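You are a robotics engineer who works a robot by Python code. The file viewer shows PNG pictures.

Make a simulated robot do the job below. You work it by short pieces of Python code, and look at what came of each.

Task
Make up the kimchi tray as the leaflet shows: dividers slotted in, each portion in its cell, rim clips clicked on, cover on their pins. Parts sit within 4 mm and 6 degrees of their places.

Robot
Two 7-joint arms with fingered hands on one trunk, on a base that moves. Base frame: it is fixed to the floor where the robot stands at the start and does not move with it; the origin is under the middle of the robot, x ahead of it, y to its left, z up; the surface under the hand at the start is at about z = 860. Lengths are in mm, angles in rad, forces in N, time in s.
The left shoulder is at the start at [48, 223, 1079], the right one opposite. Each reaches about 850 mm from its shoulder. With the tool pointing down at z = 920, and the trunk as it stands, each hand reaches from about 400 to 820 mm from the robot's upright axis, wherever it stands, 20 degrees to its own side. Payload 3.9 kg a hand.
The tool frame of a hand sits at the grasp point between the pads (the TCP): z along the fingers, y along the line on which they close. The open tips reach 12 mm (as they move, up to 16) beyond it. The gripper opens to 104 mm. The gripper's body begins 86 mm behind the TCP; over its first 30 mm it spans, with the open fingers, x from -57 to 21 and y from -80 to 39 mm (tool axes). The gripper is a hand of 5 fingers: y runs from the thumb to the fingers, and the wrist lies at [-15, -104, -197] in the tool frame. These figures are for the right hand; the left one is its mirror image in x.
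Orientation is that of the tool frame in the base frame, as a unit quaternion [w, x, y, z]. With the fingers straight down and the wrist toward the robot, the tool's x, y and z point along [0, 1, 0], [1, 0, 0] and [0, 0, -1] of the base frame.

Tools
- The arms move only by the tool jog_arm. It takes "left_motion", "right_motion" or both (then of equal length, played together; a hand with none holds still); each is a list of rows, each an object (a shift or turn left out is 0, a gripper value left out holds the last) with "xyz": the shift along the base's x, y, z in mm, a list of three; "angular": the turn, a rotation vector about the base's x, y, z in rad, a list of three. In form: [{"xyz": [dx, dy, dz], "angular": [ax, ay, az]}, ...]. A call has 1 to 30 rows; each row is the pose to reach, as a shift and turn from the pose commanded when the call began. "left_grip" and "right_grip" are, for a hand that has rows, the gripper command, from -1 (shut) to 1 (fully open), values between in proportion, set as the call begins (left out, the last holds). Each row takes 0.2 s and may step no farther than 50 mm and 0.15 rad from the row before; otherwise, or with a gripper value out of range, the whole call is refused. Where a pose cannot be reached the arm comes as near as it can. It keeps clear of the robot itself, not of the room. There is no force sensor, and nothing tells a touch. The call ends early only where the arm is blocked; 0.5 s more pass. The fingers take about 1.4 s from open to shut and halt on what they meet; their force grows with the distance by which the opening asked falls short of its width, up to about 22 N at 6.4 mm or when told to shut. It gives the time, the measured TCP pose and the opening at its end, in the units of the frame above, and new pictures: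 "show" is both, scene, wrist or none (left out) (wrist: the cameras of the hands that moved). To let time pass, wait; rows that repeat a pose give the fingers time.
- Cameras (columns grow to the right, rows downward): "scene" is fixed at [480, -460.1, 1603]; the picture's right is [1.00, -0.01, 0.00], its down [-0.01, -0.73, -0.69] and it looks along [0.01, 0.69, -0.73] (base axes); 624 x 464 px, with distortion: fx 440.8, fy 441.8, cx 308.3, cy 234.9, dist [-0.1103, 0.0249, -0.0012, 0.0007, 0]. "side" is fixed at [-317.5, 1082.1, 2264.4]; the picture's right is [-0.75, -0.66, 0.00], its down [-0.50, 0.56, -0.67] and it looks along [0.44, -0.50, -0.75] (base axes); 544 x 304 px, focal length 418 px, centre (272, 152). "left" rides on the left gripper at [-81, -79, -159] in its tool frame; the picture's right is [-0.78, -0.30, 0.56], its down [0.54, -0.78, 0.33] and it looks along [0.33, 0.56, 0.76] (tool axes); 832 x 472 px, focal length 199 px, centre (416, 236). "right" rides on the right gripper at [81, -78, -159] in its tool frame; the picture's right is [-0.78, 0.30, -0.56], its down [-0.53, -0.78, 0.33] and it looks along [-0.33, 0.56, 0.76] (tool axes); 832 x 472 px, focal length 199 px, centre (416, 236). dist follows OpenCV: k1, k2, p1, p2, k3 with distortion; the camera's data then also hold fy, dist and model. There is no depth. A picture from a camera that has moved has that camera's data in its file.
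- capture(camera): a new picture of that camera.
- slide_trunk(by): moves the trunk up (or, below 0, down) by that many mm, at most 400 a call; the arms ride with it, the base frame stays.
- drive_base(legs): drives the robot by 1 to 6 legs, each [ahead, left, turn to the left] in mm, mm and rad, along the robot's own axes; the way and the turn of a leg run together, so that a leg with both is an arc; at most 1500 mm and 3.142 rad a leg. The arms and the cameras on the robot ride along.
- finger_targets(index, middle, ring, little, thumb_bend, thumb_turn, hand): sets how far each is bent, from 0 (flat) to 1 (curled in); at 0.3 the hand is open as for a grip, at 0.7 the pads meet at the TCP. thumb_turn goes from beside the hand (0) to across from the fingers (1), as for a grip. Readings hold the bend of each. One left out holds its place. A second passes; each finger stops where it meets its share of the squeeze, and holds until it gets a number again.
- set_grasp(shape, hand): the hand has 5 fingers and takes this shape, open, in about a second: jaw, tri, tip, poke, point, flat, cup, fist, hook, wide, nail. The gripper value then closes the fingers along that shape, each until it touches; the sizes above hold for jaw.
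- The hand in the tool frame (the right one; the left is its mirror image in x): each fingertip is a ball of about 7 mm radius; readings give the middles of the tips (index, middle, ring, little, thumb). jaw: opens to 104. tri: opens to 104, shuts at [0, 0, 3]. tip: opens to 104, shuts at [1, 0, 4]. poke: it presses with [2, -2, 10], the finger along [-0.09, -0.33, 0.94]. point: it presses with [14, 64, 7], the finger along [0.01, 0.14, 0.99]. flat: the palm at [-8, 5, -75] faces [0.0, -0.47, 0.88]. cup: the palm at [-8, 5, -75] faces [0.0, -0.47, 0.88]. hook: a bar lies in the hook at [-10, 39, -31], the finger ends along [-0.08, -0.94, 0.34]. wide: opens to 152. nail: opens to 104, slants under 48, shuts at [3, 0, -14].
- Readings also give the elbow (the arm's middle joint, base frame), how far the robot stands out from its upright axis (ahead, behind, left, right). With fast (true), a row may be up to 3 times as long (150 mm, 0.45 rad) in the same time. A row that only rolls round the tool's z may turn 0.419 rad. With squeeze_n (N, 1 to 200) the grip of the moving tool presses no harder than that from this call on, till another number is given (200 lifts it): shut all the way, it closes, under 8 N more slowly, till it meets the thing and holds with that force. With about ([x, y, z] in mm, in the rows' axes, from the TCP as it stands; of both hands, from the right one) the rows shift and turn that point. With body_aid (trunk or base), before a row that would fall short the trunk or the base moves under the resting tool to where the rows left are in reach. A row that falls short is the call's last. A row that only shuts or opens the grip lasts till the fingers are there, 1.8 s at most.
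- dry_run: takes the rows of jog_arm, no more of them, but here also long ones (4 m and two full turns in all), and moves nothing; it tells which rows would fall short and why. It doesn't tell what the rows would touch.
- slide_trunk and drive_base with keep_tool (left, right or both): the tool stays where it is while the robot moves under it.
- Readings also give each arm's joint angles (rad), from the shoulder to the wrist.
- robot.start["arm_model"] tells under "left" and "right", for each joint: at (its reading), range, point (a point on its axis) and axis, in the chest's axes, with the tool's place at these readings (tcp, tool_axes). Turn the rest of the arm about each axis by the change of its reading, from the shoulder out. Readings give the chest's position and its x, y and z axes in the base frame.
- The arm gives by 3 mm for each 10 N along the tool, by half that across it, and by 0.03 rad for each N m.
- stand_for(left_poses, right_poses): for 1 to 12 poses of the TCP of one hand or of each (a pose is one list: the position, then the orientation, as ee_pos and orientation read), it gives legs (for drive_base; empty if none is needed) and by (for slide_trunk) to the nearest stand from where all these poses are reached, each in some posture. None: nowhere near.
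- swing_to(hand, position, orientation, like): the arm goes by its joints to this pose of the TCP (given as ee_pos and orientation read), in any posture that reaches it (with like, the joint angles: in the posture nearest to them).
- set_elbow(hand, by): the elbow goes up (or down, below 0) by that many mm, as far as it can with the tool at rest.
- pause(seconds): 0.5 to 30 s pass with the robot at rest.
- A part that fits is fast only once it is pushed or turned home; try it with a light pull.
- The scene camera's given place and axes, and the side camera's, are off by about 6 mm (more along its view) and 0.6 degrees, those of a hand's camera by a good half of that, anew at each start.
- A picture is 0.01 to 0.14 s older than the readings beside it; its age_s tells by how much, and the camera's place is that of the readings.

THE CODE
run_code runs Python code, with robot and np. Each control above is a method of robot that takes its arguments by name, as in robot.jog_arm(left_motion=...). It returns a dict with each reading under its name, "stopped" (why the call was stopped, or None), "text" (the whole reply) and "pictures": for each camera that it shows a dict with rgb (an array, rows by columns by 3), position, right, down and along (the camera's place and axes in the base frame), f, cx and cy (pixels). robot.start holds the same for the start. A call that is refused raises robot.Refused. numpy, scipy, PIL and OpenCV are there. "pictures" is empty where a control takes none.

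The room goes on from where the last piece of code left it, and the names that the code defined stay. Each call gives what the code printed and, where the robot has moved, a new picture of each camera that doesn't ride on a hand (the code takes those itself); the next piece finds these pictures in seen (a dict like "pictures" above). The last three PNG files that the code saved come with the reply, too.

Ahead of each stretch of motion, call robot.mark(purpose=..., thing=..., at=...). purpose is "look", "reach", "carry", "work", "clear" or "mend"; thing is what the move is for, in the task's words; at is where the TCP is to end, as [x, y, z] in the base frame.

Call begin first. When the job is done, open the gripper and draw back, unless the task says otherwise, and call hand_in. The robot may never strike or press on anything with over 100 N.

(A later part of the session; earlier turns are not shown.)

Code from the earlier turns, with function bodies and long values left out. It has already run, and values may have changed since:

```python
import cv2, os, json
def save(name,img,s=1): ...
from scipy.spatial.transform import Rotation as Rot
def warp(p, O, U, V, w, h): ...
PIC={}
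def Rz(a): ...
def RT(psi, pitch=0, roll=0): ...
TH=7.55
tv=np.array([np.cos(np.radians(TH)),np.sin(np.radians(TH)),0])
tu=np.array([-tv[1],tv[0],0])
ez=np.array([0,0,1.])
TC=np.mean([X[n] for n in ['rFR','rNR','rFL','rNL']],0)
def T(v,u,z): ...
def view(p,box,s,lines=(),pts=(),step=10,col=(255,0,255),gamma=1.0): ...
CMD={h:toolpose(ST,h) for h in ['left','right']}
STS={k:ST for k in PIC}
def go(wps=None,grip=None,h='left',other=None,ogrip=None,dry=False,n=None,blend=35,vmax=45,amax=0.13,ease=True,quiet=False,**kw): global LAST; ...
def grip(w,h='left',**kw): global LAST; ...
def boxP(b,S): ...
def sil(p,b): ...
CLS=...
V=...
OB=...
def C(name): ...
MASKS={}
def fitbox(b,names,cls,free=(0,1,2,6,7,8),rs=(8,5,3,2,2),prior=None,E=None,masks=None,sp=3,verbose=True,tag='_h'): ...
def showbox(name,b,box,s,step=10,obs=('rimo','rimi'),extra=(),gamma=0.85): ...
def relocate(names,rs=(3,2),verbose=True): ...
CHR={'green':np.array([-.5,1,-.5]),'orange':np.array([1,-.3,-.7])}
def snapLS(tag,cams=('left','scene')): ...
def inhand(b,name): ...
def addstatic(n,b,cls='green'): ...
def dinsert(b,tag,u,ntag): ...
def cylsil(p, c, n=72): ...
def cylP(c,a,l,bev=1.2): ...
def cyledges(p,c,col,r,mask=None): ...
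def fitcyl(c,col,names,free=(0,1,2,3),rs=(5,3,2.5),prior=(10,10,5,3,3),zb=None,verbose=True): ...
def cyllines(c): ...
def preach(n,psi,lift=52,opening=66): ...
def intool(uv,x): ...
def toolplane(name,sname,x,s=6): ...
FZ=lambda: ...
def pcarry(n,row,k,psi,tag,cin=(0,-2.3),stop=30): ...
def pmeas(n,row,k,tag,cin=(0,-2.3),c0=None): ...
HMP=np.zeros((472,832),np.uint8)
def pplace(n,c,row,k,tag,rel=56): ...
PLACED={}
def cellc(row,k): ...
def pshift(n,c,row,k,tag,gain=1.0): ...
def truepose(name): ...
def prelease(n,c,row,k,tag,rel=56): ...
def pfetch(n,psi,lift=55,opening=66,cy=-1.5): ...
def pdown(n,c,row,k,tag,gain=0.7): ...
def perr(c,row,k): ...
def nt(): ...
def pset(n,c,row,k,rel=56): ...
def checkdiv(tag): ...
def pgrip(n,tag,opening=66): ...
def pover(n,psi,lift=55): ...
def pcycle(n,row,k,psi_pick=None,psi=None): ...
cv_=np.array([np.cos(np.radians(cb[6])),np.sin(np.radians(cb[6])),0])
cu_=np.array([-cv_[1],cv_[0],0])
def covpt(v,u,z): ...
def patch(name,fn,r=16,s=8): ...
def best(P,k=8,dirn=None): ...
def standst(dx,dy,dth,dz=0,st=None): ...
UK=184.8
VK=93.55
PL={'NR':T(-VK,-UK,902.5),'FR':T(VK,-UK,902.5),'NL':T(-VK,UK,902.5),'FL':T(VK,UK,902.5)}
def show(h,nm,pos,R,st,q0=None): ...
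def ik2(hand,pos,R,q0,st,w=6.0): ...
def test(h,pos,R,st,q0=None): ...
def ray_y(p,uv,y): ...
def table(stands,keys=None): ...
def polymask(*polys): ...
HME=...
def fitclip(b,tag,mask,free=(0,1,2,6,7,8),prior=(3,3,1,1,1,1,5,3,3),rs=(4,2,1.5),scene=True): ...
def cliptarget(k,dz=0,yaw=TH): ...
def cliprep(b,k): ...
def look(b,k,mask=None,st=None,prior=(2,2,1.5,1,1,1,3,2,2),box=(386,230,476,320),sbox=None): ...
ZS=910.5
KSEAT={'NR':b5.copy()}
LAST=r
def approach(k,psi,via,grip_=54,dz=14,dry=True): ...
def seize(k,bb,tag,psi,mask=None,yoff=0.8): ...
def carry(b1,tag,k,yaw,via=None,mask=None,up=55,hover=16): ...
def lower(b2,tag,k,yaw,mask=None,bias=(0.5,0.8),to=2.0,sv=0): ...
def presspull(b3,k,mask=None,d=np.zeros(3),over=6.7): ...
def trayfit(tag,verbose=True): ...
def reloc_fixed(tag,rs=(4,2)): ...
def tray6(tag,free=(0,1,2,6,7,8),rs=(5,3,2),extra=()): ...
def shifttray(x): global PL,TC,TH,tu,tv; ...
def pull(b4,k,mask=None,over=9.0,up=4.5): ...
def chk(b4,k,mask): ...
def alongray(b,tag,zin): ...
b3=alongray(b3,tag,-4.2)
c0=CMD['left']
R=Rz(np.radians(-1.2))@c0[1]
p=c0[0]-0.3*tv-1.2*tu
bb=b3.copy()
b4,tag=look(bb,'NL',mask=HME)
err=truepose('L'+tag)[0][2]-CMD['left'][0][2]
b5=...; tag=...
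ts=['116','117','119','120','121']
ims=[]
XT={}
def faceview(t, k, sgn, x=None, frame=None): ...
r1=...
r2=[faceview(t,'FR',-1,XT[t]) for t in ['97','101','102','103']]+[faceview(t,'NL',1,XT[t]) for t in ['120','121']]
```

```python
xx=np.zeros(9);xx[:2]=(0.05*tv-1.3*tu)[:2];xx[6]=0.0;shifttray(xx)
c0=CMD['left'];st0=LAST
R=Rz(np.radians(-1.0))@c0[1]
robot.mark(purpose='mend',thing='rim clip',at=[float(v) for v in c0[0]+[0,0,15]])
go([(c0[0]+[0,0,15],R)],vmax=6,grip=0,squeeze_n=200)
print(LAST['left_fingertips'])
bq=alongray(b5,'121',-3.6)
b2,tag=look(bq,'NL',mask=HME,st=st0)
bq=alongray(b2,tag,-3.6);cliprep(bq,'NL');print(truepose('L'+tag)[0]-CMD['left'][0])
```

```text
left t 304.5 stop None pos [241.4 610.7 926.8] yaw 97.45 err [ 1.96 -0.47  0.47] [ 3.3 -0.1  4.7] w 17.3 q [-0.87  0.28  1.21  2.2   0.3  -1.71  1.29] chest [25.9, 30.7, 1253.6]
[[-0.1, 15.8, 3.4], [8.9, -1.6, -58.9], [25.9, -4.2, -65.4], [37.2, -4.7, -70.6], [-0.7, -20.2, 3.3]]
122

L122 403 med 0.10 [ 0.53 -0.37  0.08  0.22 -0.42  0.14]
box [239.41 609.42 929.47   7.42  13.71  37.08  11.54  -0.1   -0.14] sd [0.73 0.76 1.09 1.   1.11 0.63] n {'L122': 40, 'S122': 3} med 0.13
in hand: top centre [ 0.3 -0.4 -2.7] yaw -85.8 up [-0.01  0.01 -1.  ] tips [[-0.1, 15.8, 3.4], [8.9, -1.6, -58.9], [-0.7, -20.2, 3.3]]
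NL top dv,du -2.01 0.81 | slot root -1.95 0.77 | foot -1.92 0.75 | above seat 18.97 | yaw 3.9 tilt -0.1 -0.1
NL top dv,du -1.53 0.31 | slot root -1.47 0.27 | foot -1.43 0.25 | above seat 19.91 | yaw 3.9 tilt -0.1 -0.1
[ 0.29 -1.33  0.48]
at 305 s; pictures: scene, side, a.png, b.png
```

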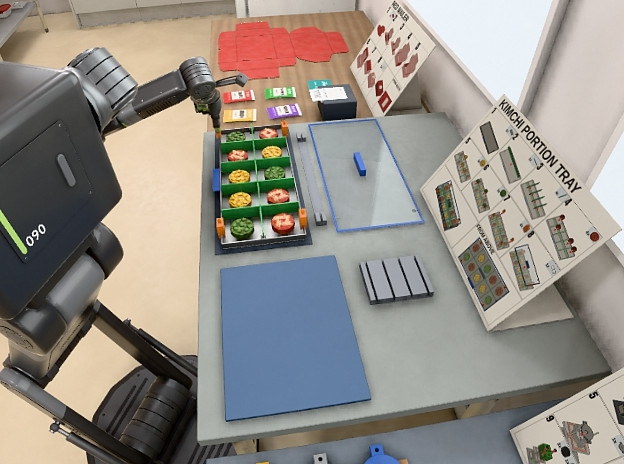

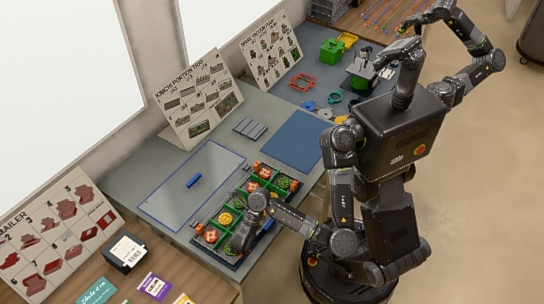

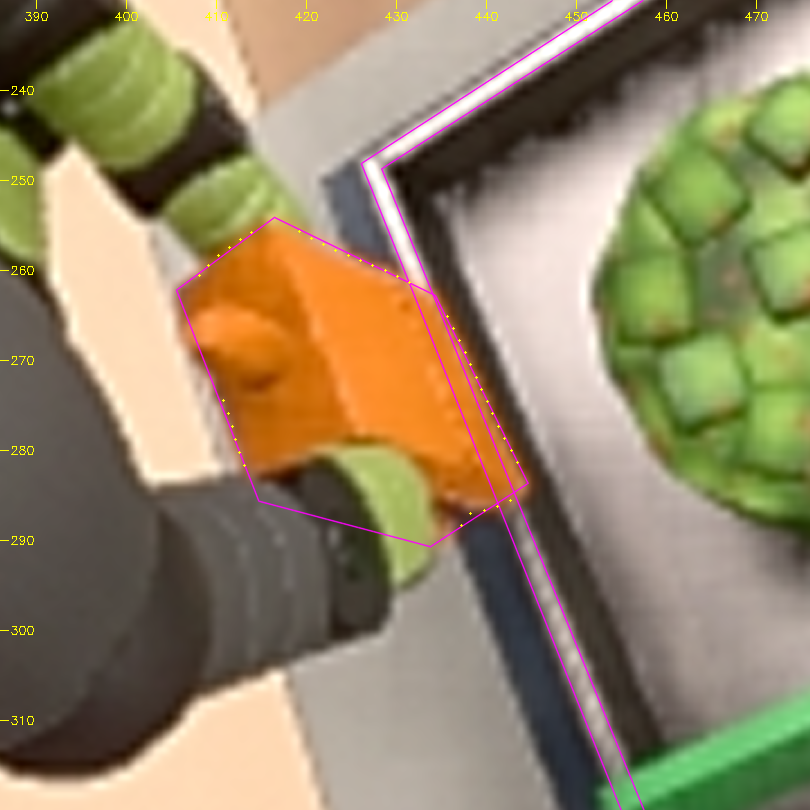

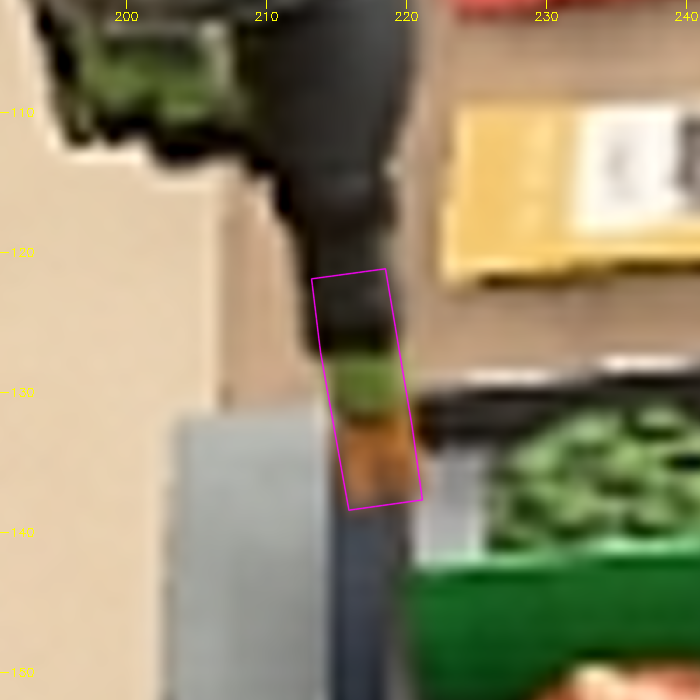

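```python
c0=CMD['left'];st0=LAST
R=Rz(np.radians(-3.6))@c0[1];p=c0[0]+1.3*tv-0.2*tu
robot.mark(purpose='mend',thing='rim clip',at=[float(v) for v in p-[0,0,19.5]])
go([(p-[0,0,5],R),(p-[0,0,16],R)],vmax=6,amax=0.04,blend=1)
b3,tag=look(bq,'NL',mask=HME,st=st0)
b3=alongray(b3,tag,-3.4);cliprep(b3,'NL');print(truepose('L'+tag)[0]-CMD['left'][0])
```

```text
left t 305.9 stop None pos [242.3 610.1 910.7] yaw 93.79 err [ 1.55 -1.04  0.37] [ 5.5 -0.1  3.5] w 17.4 q [-0.88  0.26  1.18  2.18  0.29 -1.61  1.25] chest [25.9, 30.7, 1253.6]
123

L123 403 med 0.11 [ 0.08 -0.11 -0.04  0.27  0.32 -0.08]
box [240.66 608.82 914.54   7.42  13.71  37.08   8.6    0.92  -0.1 ] sd [0.68 0.76 1.09 0.96 1.24 0.56] n {'L123': 39, 'S123': 3} med 0.08
in hand: top centre [ 0.2 -0.9 -3.6] yaw -85.2 up [-0.01 -0.01 -1.  ] tips [[-0.1, 15.8, 3.4], [8.9, -1.6, -58.9], [-0.7, -20.2, 3.3]]
NL top dv,du -0.86 0.04 | slot root -0.82 0.45 | foot -0.81 0.64 | above seat 4.04 | yaw 0.9 tilt 0.9 -0.1
NL top dv,du -0.95 0.15 | slot root -0.92 0.55 | foot -0.90 0.75 | above seat 3.85 | yaw 0.9 tilt 0.9 -0.1
[ 0.08 -1.41  0.62]
at 306 s; pictures: scene, side, a.png, b.png
```

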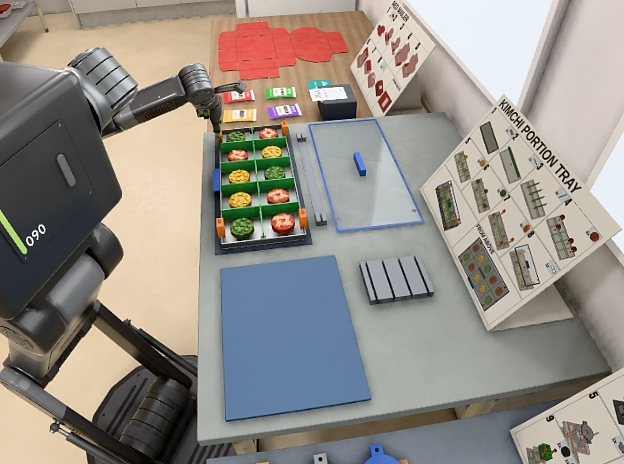

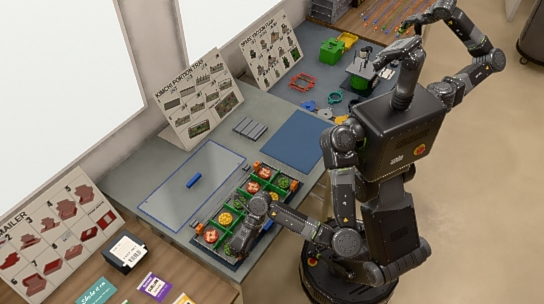

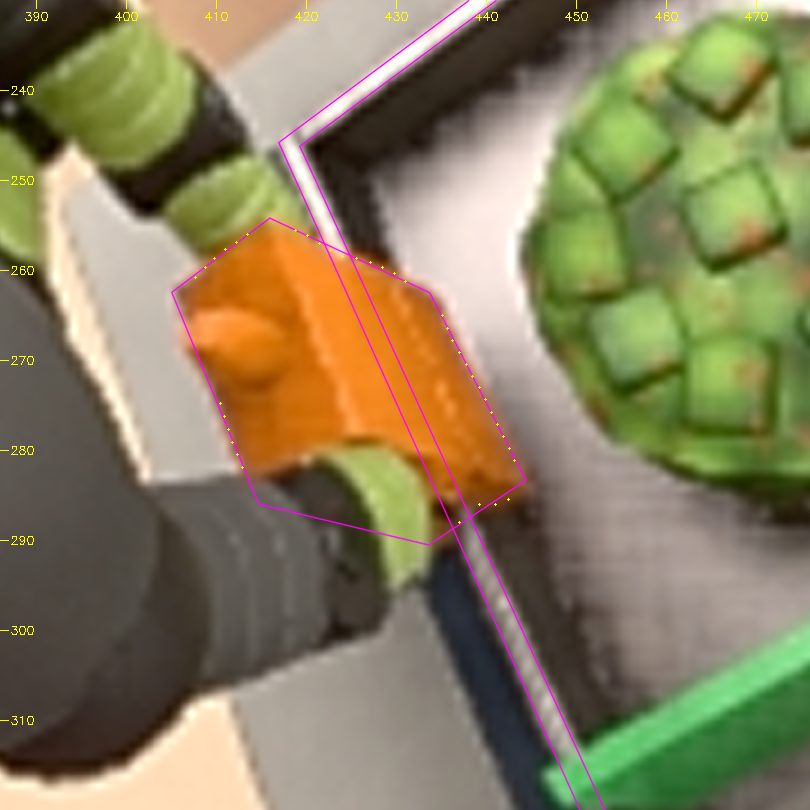

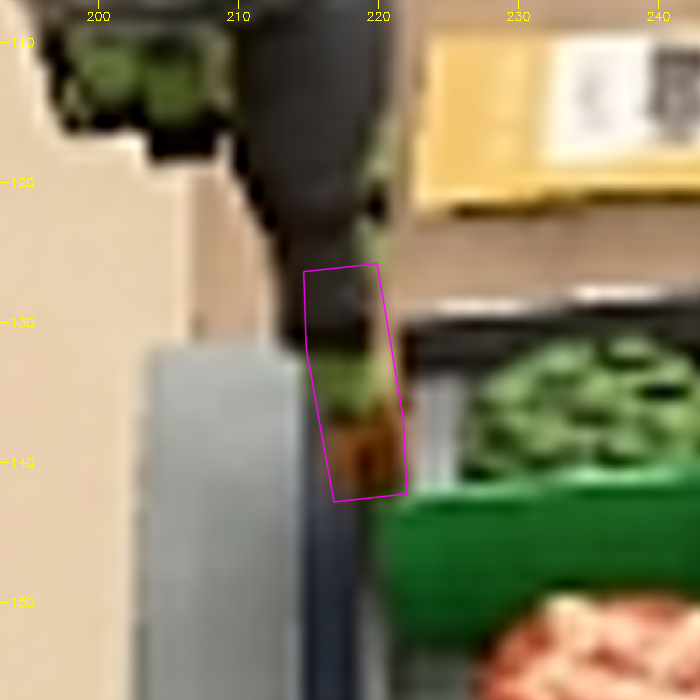

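```python
b4,tag=presspull(b3,'NL',HME,d=0.5*tv-0.2*tu,over=11.0)
print(LAST['left_fingertips'])
err=truepose('L'+tag)[0][2]-CMD['left'][0][2]
c0=CMD['left']
robot.mark(purpose='work',thing='rim clip',at=[float(v) for v in c0[0]+[0,0,err+4.5]])
go([(c0[0]+[0,0,err-2.5],c0[1])],vmax=5)
grip(0,squeeze_n=3)
b5,tag,x=chk(b4,'NL',HME);print(truepose('L'+tag)[0]-CMD['left'][0])
```

```text
left t 307.5 stop None pos [243.6 611.3 904.5] yaw 93.90 err [2.33 0.29 9.01] [11.7 -5.9  5.5] w 17.8 q [-0.88  0.25  1.15  2.16  0.27 -1.58  1.27] chest [24.0, 29.0, 1254.1]
124

L124 402 med 0.12 [ 0.13 -0.07  0.6   0.37 -0.12  0.69]
box [241.97 609.46 910.03   7.42  13.71  37.08   7.95   0.39   1.41] sd [0.76 0.86 1.23 0.89 1.17 0.59] n {'L124': 39, 'S124': 2} med 0.11
in hand: top centre [-0.1 -1.  -5.4] yaw -85.9 up [-0.04  0.01 -1.  ] tips [[-0.1, 15.8, 3.4], [8.9, -1.6, -58.9], [-0.7, -20.2, 3.3]]
NL top dv,du 0.53 0.50 | slot root -0.09 0.67 | foot -0.38 0.75 | above seat -0.47 | yaw 0.3 tilt 0.4 1.4
true z - cmd 9.125656116848518
[[-0.1, 15.8, 3.4], [8.9, -1.6, -58.9], [25.9, -4.2, -65.4], [36.3, -4.8, -71.0], [-0.7, -20.2, 3.3]]
left t 308.0 stop None pos [242.6 612.1 905.2] yaw 93.90 err [1.33 1.09 3.09] [ 7.6 -2.   5.5] w 17.7 q [-0.88  0.26  1.16  2.17  0.28 -1.6   1.26] chest [24.4, 30.0, 1254.6]
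left t 308.7 stop None pos [242.7 612.1 905.3] yaw 94.02 err [1.43 1.09 3.19] [ 9.6 -4.   7.5] w 18.2 q [-0.88  0.26  1.16  2.17  0.28 -1.6   1.27] chest [24.5, 30.1, 1254.6]
tips [[-0.2, 17.4, 4.9], [8.9, -1.6, -58.9], [25.9, -4.2, -65.4], [36.3, -4.8, -71.0], [0.0, -21.3, 2.8]]
125

L125 88 med 0.04 [-0.72 -0.22 -0.3  -0.21  0.68 -0.06]
125 tray dv -0.14 du 0.55 dz -0.32 yaw -0.024 tilt -0.110 0.069 sd [0.13 0.1  0.09 0.04 0.04 0.11] med 0.12
box [241.75 609.45 909.84   7.42  13.71  37.08   7.79   0.35   1.38] sd [0.81 0.91 1.36 0.89 1.1  0.58] n {'L125': 39, 'S125': 2} med 0.07
in hand: top centre [-0.3 -1.1 -4.8] yaw -86.2 up [-0.04  0.01 -1.  ] tips [[-0.2, 17.4, 4.9], [8.9, -1.6, -58.9], [0.0, -21.3, 2.8]]
NL top dv,du 0.30 0.53 | slot root -0.30 0.68 | foot -0.59 0.75 | above seat -0.66 | yaw 0.1 tilt 0.3 1.4
true z - cmd 2.9028509541377616
[ 0.19 -0.38  2.9 ]
at 309 s; pictures: scene, side, a.png, b.png
```

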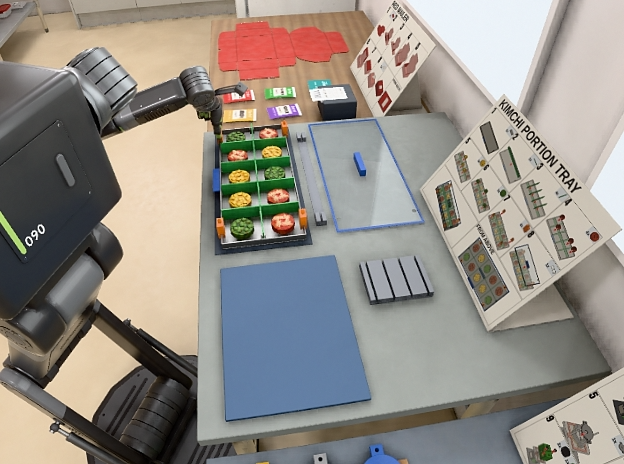

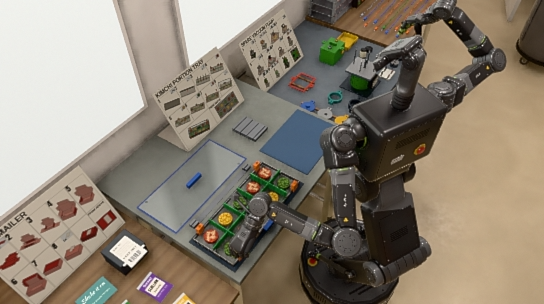

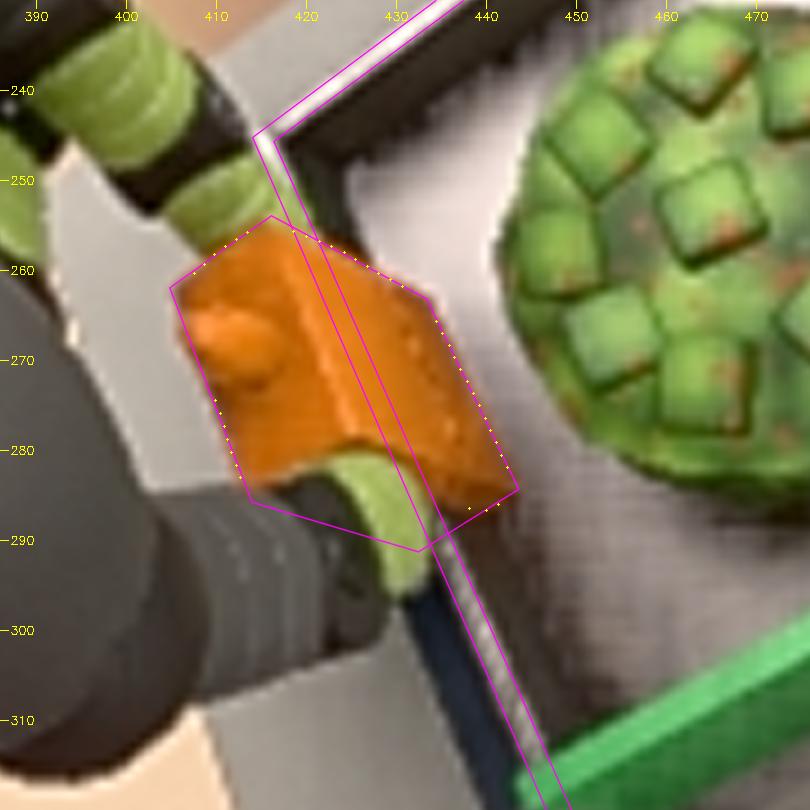

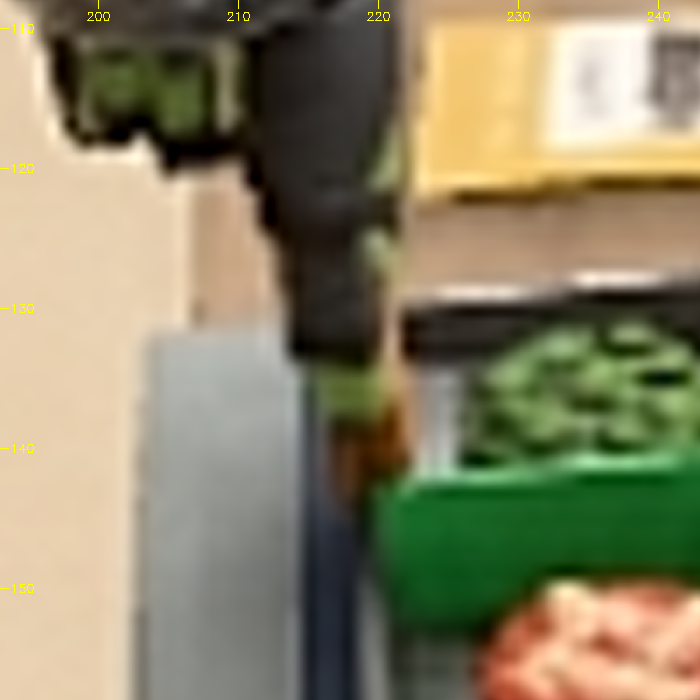

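```python
c0=CMD['left']
go([(c0[0]+[0,0,7.4],c0[1])],vmax=1.5)
print(LAST['left_fingertips'])
b5,tag,x=chk(b5,'NL',HME);print(truepose('L'+tag)[0]-CMD['left'][0])
XT[tag]=tray6(tag,(0,1,6));XT['125']=tray6('125',(0,1,6))
save('c.png',np.hstack([faceview(t,'NL',1,XT[t]) for t in ['125',tag]]))
```

```text
left t 310.3 stop None pos [242.9 611.  908.7] yaw 93.79 err [ 1.63 -0.01 -0.81] [ 3.5 -0.2  3.5] w 20.3 q [-0.88  0.26  1.17  2.17  0.28 -1.61  1.26] chest [27.0, 32.4, 1255.0]
[[-0.2, 17.4, 4.9], [7.6, -4.1, -54.7], [25.0, -5.5, -62.1], [35.3, -7.1, -66.7], [0.7, -22.2, 2.8]]
126

L126 83 med 0.07 [-0.3   0.84  0.21  0.75 -0.02  0.56]
126 tray dv -0.21 du 0.26 dz -0.24 yaw -0.001 tilt -0.140 0.032 sd [0.13 0.1  0.09 0.04 0.04 0.11] med 0.13
box [241.61 609.13 909.9    7.42  13.71  37.08   8.     0.13   1.23] sd [0.83 0.9  1.38 0.92 1.11 0.58] n {'L126': 39, 'S126': 2} med 0.07
in hand: top centre [-0.2 -1.2 -3.2] yaw -85.9 up [-0.03  0.   -1.  ] tips [[-0.2, 17.4, 4.9], [7.6, -4.1, -54.7], [0.7, -22.2, 2.8]]
NL top dv,du 0.12 0.22 | slot root -0.41 0.28 | foot -0.67 0.30 | above seat -0.60 | yaw 0.3 tilt 0.1 1.2
true z - cmd -2.812240497218113
[ 0.13 -0.72 -2.81]
126 tray dv -0.28 du -0.31 dz 0.00 yaw 0.103 tilt 0.000 0.000 sd [0.07 0.06 0.03] med 0.16
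125 tray dv -0.26 du -0.03 dz 0.00 yaw 0.084 tilt 0.000 0.000 sd [0.07 0.06 0.03] med 0.18
at 310 s; pictures: scene, side, a.png, b.png, c.png
```

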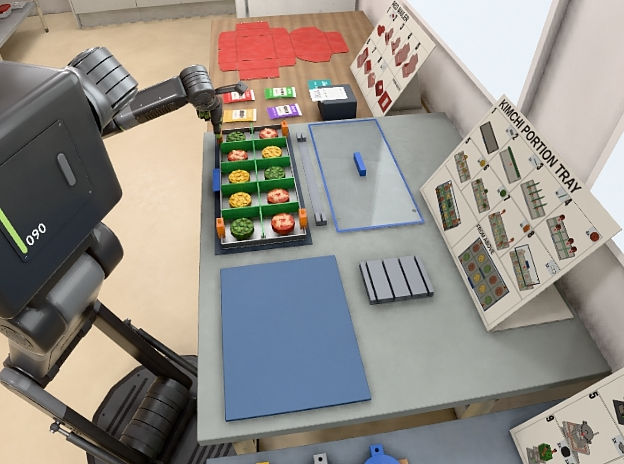

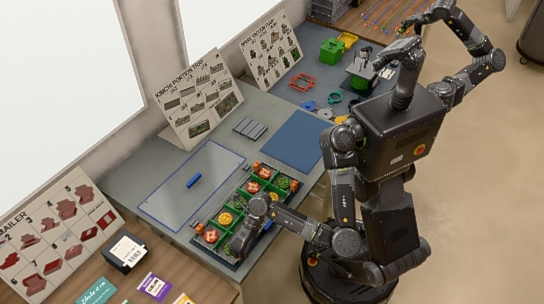

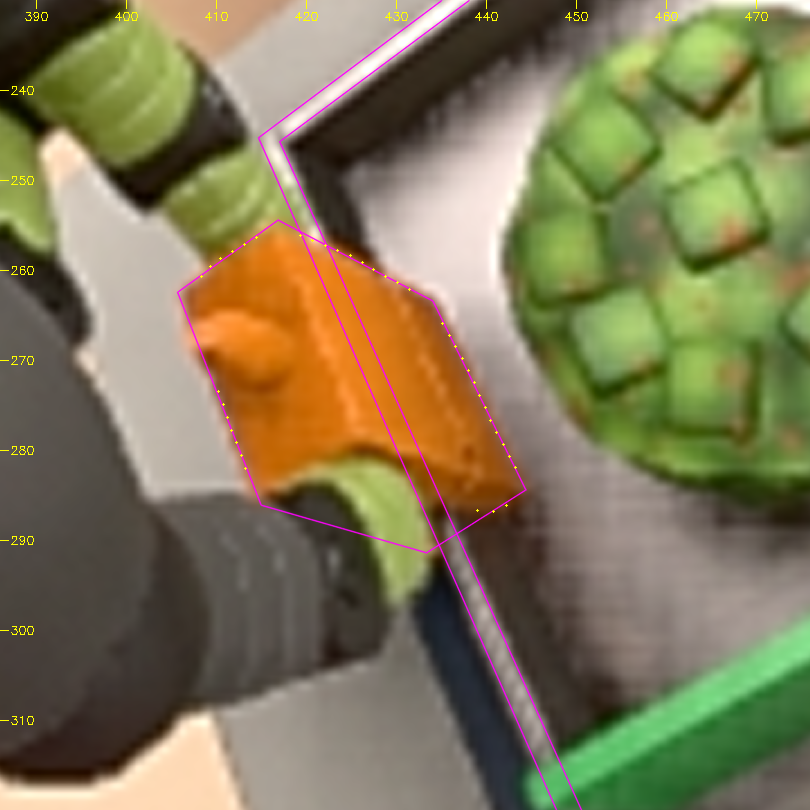

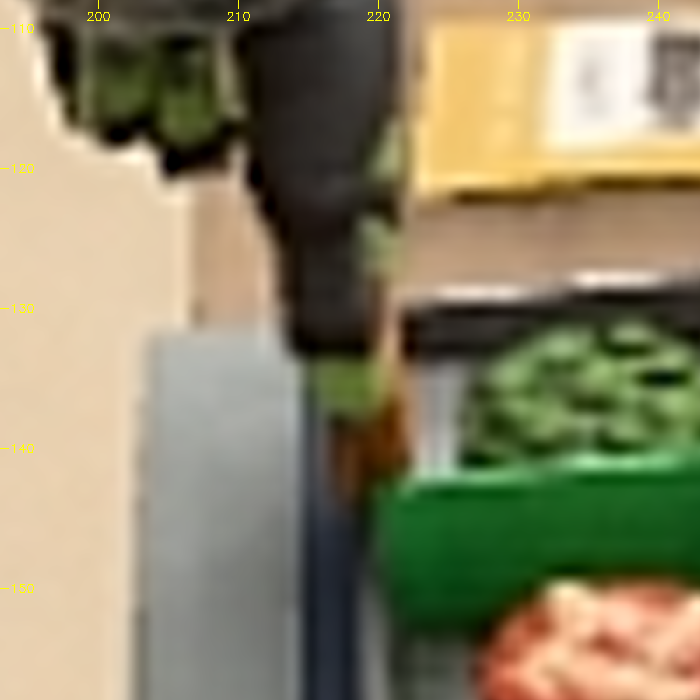

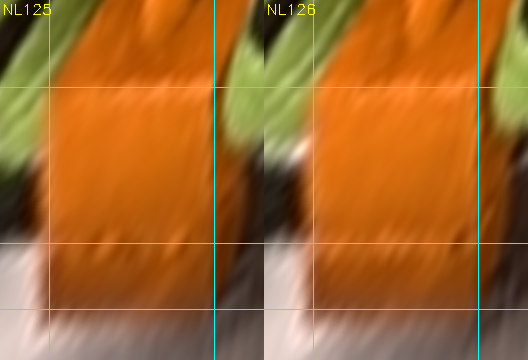

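```python
bs=b5.copy();ray=C('L'+tag)['position']-bs[:3];bs[:3]-=ray*(bs[2]-910.3)/ray[2];bs[7:9]=0;bs[6]=TH;cliprep(bs,'NL')
KSEAT['NL']=bs;addstatic('cNL',bs,'orange')
print(CLS.keys(),CHR.keys(),OB['cover'][1])
save('a.png',np.hstack([view(C('L104'),(180,150,340,280),5,step=20),view(C('L107'),(450,50,560,180),5,step=10)]))
save('b.png',np.hstack([view(C('L111'),(320,402,420,472),7,step=10),view(C('S126'),(345,142,380,187),11,step=5)[:490]]))
save('c.png',view(C('L112'),(490,200,832,340),4,step=20))
```

```text
NL top dv,du 0.32 0.00 | slot root 0.32 0.00 | foot 0.32 0.00 | above seat -0.20 | yaw 0.0 tilt 0.0 0.0
dict_keys(['green', 'blue', 'orange', 'rimo', 'rimi']) dict_keys(['green', 'orange']) blue
at 310 s; pictures: a.png, b.png, c.png
```

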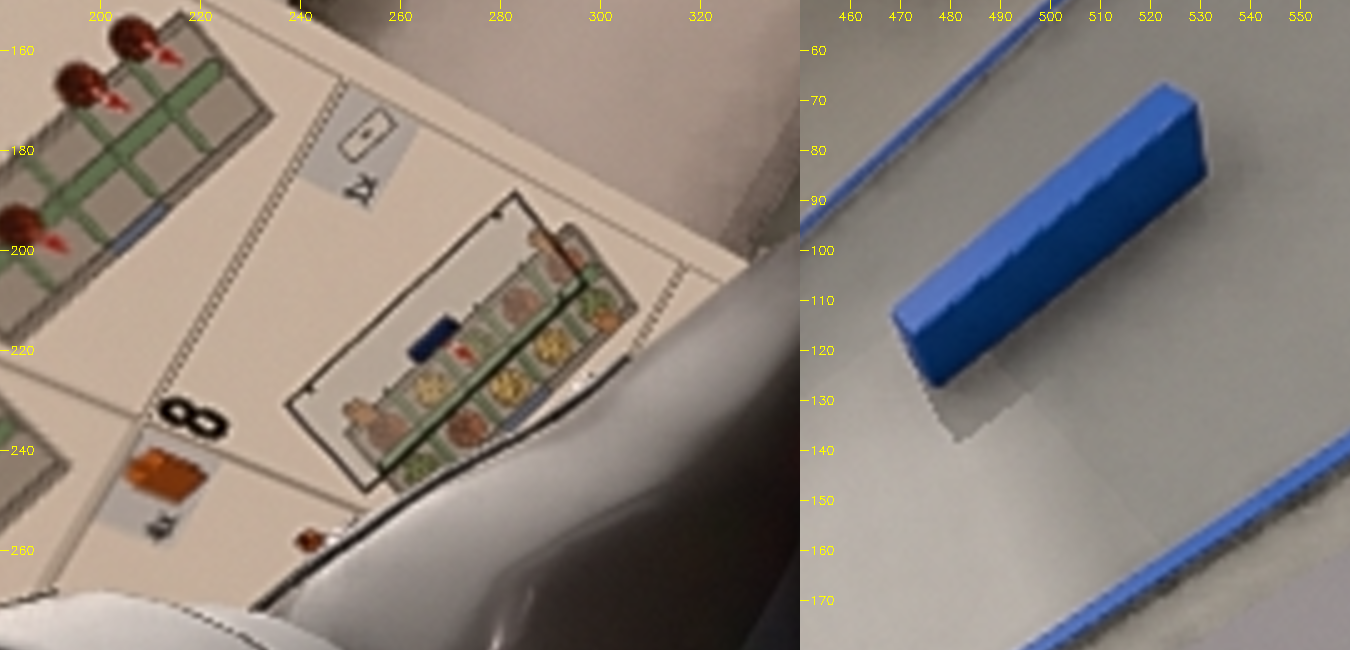

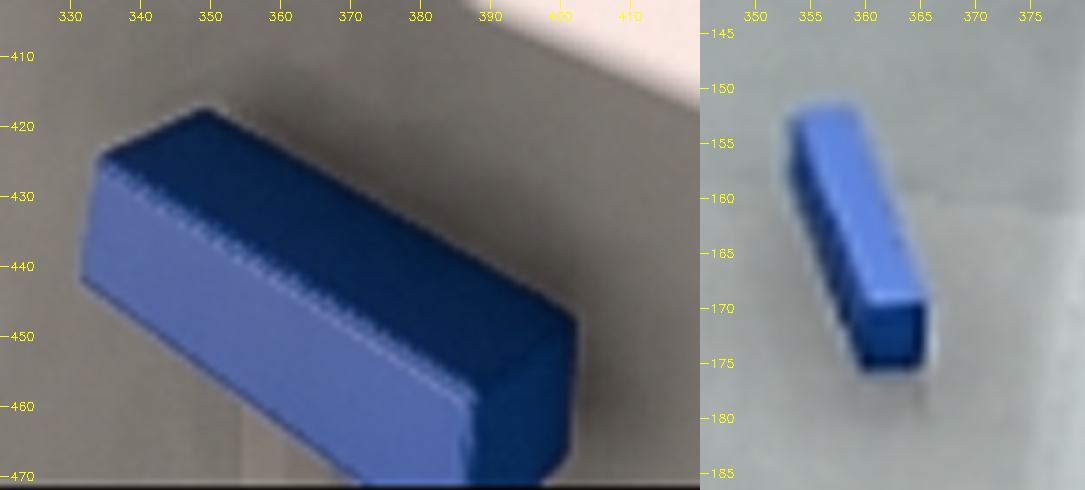

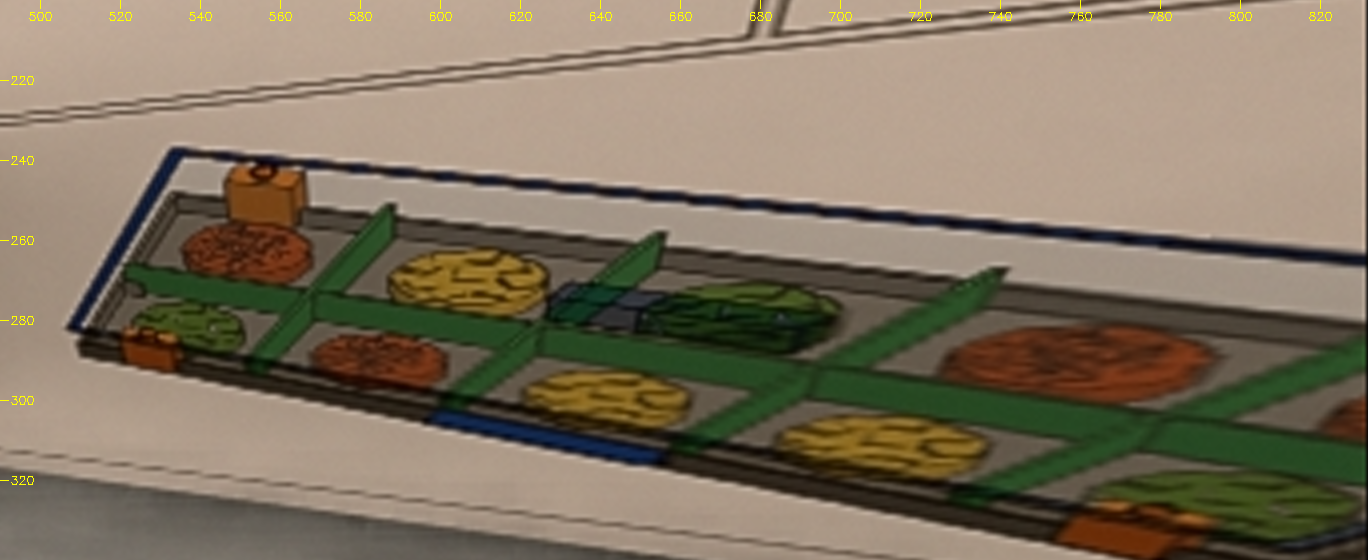

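```python
cb=np.array(OB['cover'][0](V));hb=np.array([cb[0],cb[1],886.4,7.5,36,20,cb[6],0,0])
hb=fitbox(hb,['L107','L108','L111','L112','S126','L18','L27'],'blue',free=(0,1,2,3,4,5,6),rs=(6,4,2,2),prior=[3,3,3,2,5,3,1,1,1],sp=2)
print('handle offset in cover',(hb[:3]-cb[:3])@cv_,(hb[:3]-cb[:3])@cu_,'bottom',hb[2]-hb[5])
save('a.png',np.hstack([showbox('L107',hb,(450,50,560,140),6,obs=()),showbox('L111',hb,(320,382,420,472),6,obs=())]))
q0=np.array(LAST['left_joint angles'])
q1=show('left','cover pick',[cb[0],cb[1],881],RT(cb[6]),LAST,q0)
for z in (928,945,965): show('left','cover place %d'%z,[TC[0],TC[1],z],RT(TH),LAST,q1)
c0=CMD['left']
wps=[(c0[0]+[0,0,55],c0[1]),(np.array([cb[0]-15,cb[1]+5,950]),RT(cb[6])),(np.array([cb[0],cb[1],881]),RT(cb[6]))]
go(wps,dry=True,blend=25)
r=robot.dry_run(left_motion=[dict(xyz=list(map(float,p-c0[0])),angular=list(map(float,Rot.from_matrix(R@c0[1].T).as_rotvec()))) for p,R in wps+[(np.array([cb[0],cb[1],960]),RT(cb[6])),(np.array([TC[0],TC[1],960]),RT(TH)),(np.array([TC[0],TC[1],920]),RT(TH)),(np.array([TC[0],TC[1],990]),RT(TH))]]);print(r['text'])
```

```text
box [629.72 488.25 887.27   7.51  39.36  20.44   7.5    0.     0.  ] sd [0.05 0.1  0.11 0.09 0.1  0.21 0.12] n {'L107': 79, 'L108': 90, 'L111': 68, 'L112': 73, 'S126': 14, 'L18': 0, 'L27': 0} med 0.10
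handle offset in cover 0.05528406999405709 0.4289555982395194 bottom 866.8331827926401
left cover pick err 0 margin 0.89 clr 106 q [-0.26  1.11  0.25  1.45  0.93 -0.86  0.35] elbow [ 224.  511. 1114.]
left cover place 928 err 0 margin 0.14 clr 106 q [-0.65  0.18  1.12  2.37  0.82 -1.41 -0.09] elbow [-10. 362. 997.]
left cover place 945 err 0 margin 0.11 clr 106 q [-0.66  0.21  1.16  2.4   0.85 -1.46 -0.05] elbow [  -6.  373. 1001.]
left cover place 965 err 0 margin 0.08 clr 106 q [-0.67  0.26  1.2   2.43  0.9  -1.5  -0.  ] elbow [  -2.  388. 1007.]
16 rows: every row is in reach
left fingertips at the last pose, as now bent (base frame): [[648.0, 490.0, 877.0], [626.0, 495.0, 936.0], [622.0, 512.0, 944.0], [619.0, 523.0, 948.0], [609.0, 485.0, 879.0]]
every row is in reach
left fingertips at the last pose, as now bent (base frame): [[377.0, 441.0, 986.0], [355.0, 446.0, 1045.0], [351.0, 462.0, 1053.0], [348.0, 473.0, 1057.0], [338.0, 435.0, 988.0]]
at 310 s; pictures: scene, side, a.png
```

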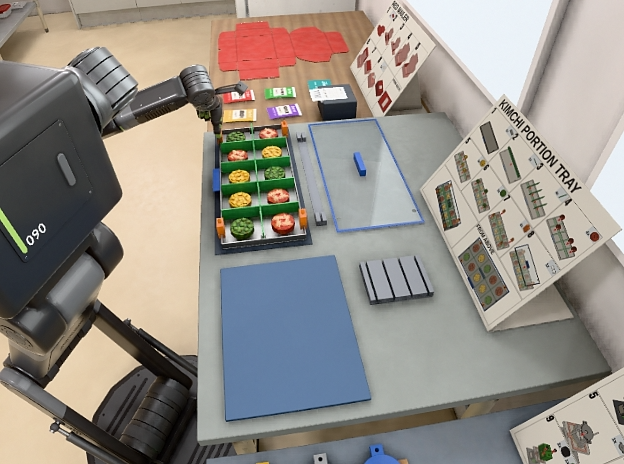

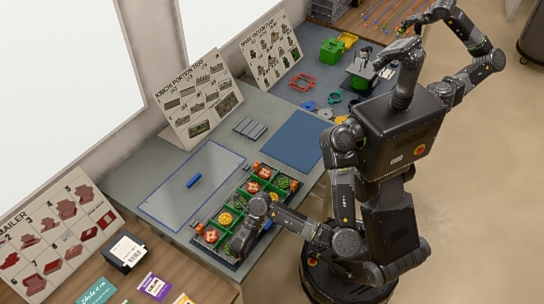

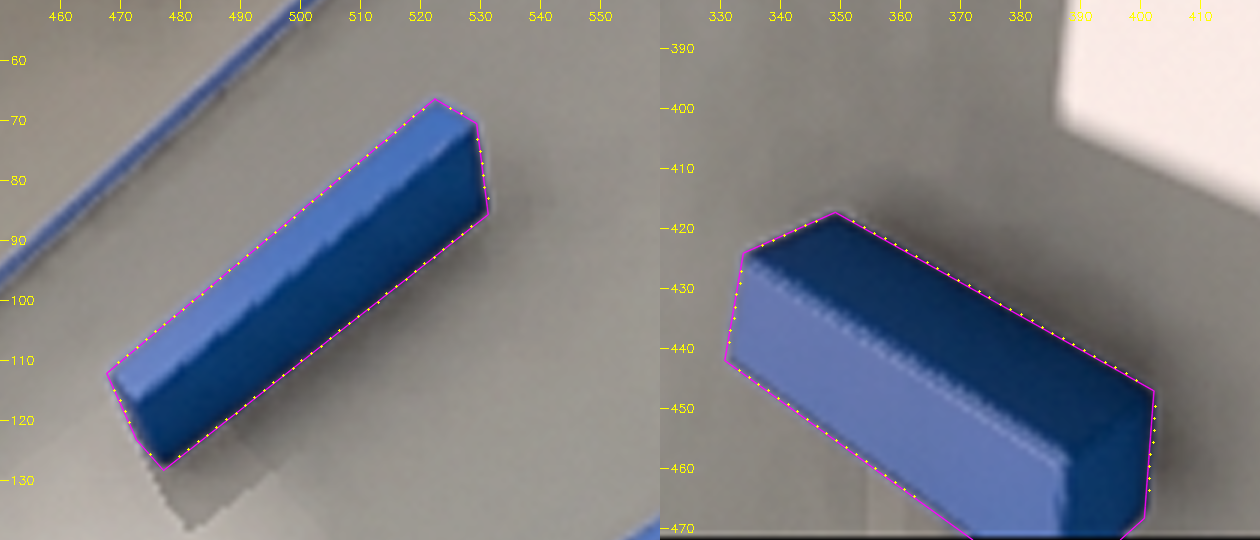

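```python
HB=hb.copy();ZH=880.6
c0=CMD['left']
robot.mark(purpose='clear',thing='rim clip',at=[float(x) for x in c0[0]+[0,0,55]])
grip(42,squeeze_n=200)
robot.mark(purpose='reach',thing='cover',at=[float(hb[0]),float(hb[1]),ZH])
go([(c0[0]+[0,0,55],c0[1]),(np.array([hb[0]-4,hb[1]+1,945]),RT(hb[6]))],blend=25)
tag=nt();snapLS(tag);MASKS['L'+tag]=HMP;TA=tag
r=robot.set_grasp(shape='tri',hand='left');LAST=r;print(r['left_fingertips'])
go([(np.array([hb[0]-1.5,hb[1],ZH+20]),RT(hb[6]))],grip=44,vmax=12,n=5)
print(LAST['left_fingertips'])
tag=nt();snapLS(tag);MASKS['L'+tag]=HMP;print(tag);relocate(['L'+tag],(4,2))
h2=fitbox(hb,['L'+tag,'S'+tag],'blue',free=(0,1,6),rs=(4,2,2),prior=[3,3,1,1,1,1,1,1,1],sp=2)
inhand(h2,'L'+tag);print(truepose('L'+tag)[0]-CMD['left'][0])
save('a.png',showbox('L'+tag,h2,(346,200,516,340),6,obs=()));save('b.png',PIC['L'+tag][1]['rgb'])
```

```text
left t 312.0 stop None pos [243.1 611.2 910.1] yaw 93.90 err [1.83 0.19 0.59] [ 5.5 -0.1  5.5] w 41.1 q [-0.88  0.26  1.17  2.18  0.29 -1.61  1.26] chest [25.6, 30.8, 1254.4]
tips [[-0.2, 28.7, 4.0], [8.6, -3.8, -47.8], [24.5, -6.3, -56.5], [36.3, -7.9, -61.1], [0.4, -28.8, 2.9]]
left t 315.9 stop None pos [625.  488.9 945.2] yaw 7.87 err [-0.72 -0.35  0.2 ] [-5.5 -3.2  6.4] w 41.1 q [-0.5   1.24  0.49  1.57  1.04 -0.92  0.42] chest [27.7, 31.3, 1254.2]
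[[-8.3, 56.6, 3.1], [8.8, 54.5, 5.3], [24.8, -7.0, -54.9], [36.3, -7.9, -61.1], [0.4, -59.1, 2.3]]
left t 318.8 stop None pos [628.  489.3 901.9] yaw 7.87 err [-0.22  1.05  1.3 ] [-5.5 -3.2  6.4] w 43.5 q [-0.41  1.23  0.29  1.5   1.   -0.81  0.44] chest [27.6, 31.3, 1254.2]
[[-7.8, 27.1, 3.8], [8.7, 27.5, 2.9], [24.8, -7.0, -54.9], [36.4, -7.3, -62.1], [0.2, -27.8, 3.0]]
128

L128 193 med 0.09 [-0.01 -0.14 -0.21 -0.74 -0.45  0.68]
box [629.82 488.05 887.27   7.51  39.36  20.44   7.46   0.     0.  ] sd [0.09 0.24 0.24] n {'L128': 61, 'S128': 16} med 0.06
in hand: top centre [-1.   1.7 14.4] yaw -0.3 up [-0.01  0.   -1.  ] tips [[-7.8, 27.1, 3.8], [8.7, 27.5, 2.9], [0.2, -27.8, 3.0]]
[-0.29  0.65  1.1 ]
at 319 s; pictures: scene, side, a.png, b.png
```

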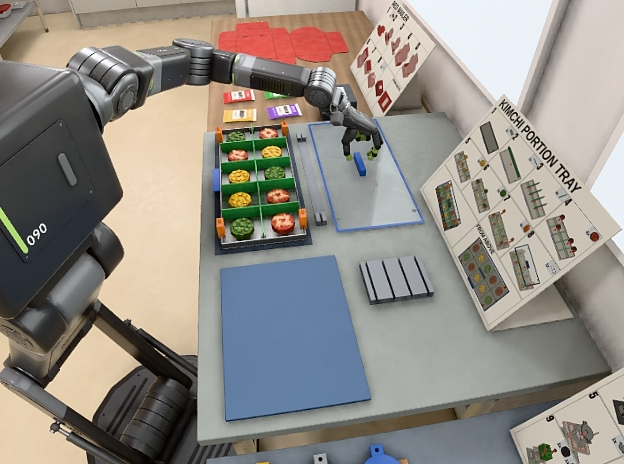

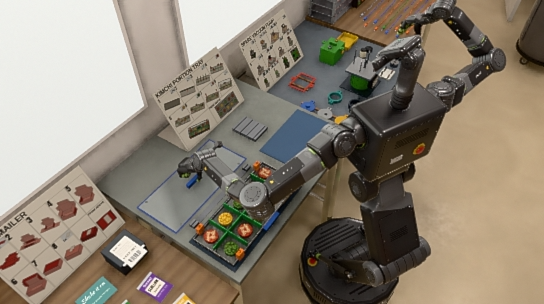

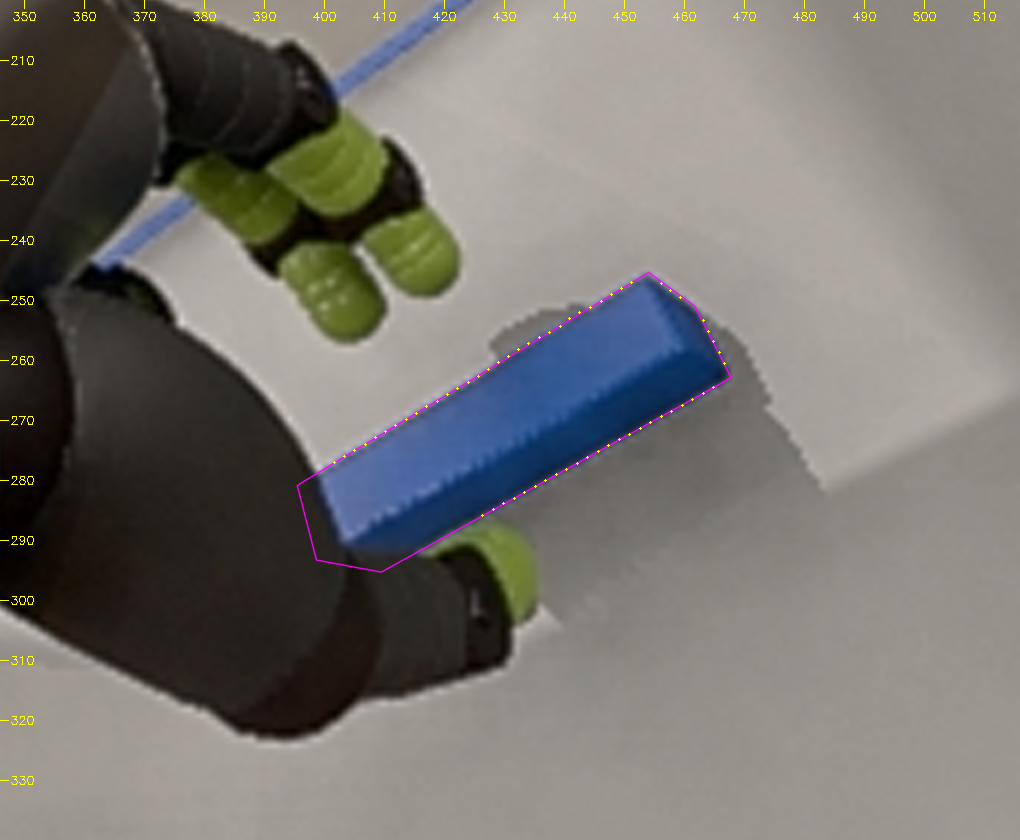

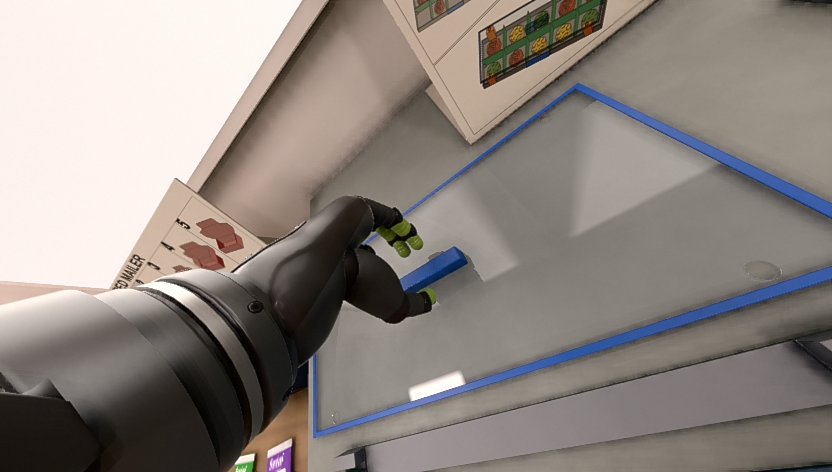

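```python
x=tray6(tag,(0,1,6))
p=C('S'+tag)
L=[]
for k,(c,row,kk) in PLACED.items():
    cc=T(row*46.8,kk*89.8,889.8);a=np.linspace(0,2*np.pi,40);L.append(cc+26*np.stack([np.cos(a),np.sin(a),0*a],1))
for o in ['lt','x1','x2','x3','x4','cNR','cFR','cFL','cNL']:
    b=OB[o][0](V);L+=[boxP(b,[a,c]) for a,c in sil(p,b)]
save('a.png',np.hstack([view(p,(205,115,315,255),7,step=20),view(p,(205,115,315,255),7,lines=L,step=20)]))
```

```text
128 tray dv -0.11 du 0.45 dz 0.00 yaw 0.113 tilt 0.000 0.000 sd [0.3  0.33 0.15] med 0.29
at 319 s; pictures: a.png
```

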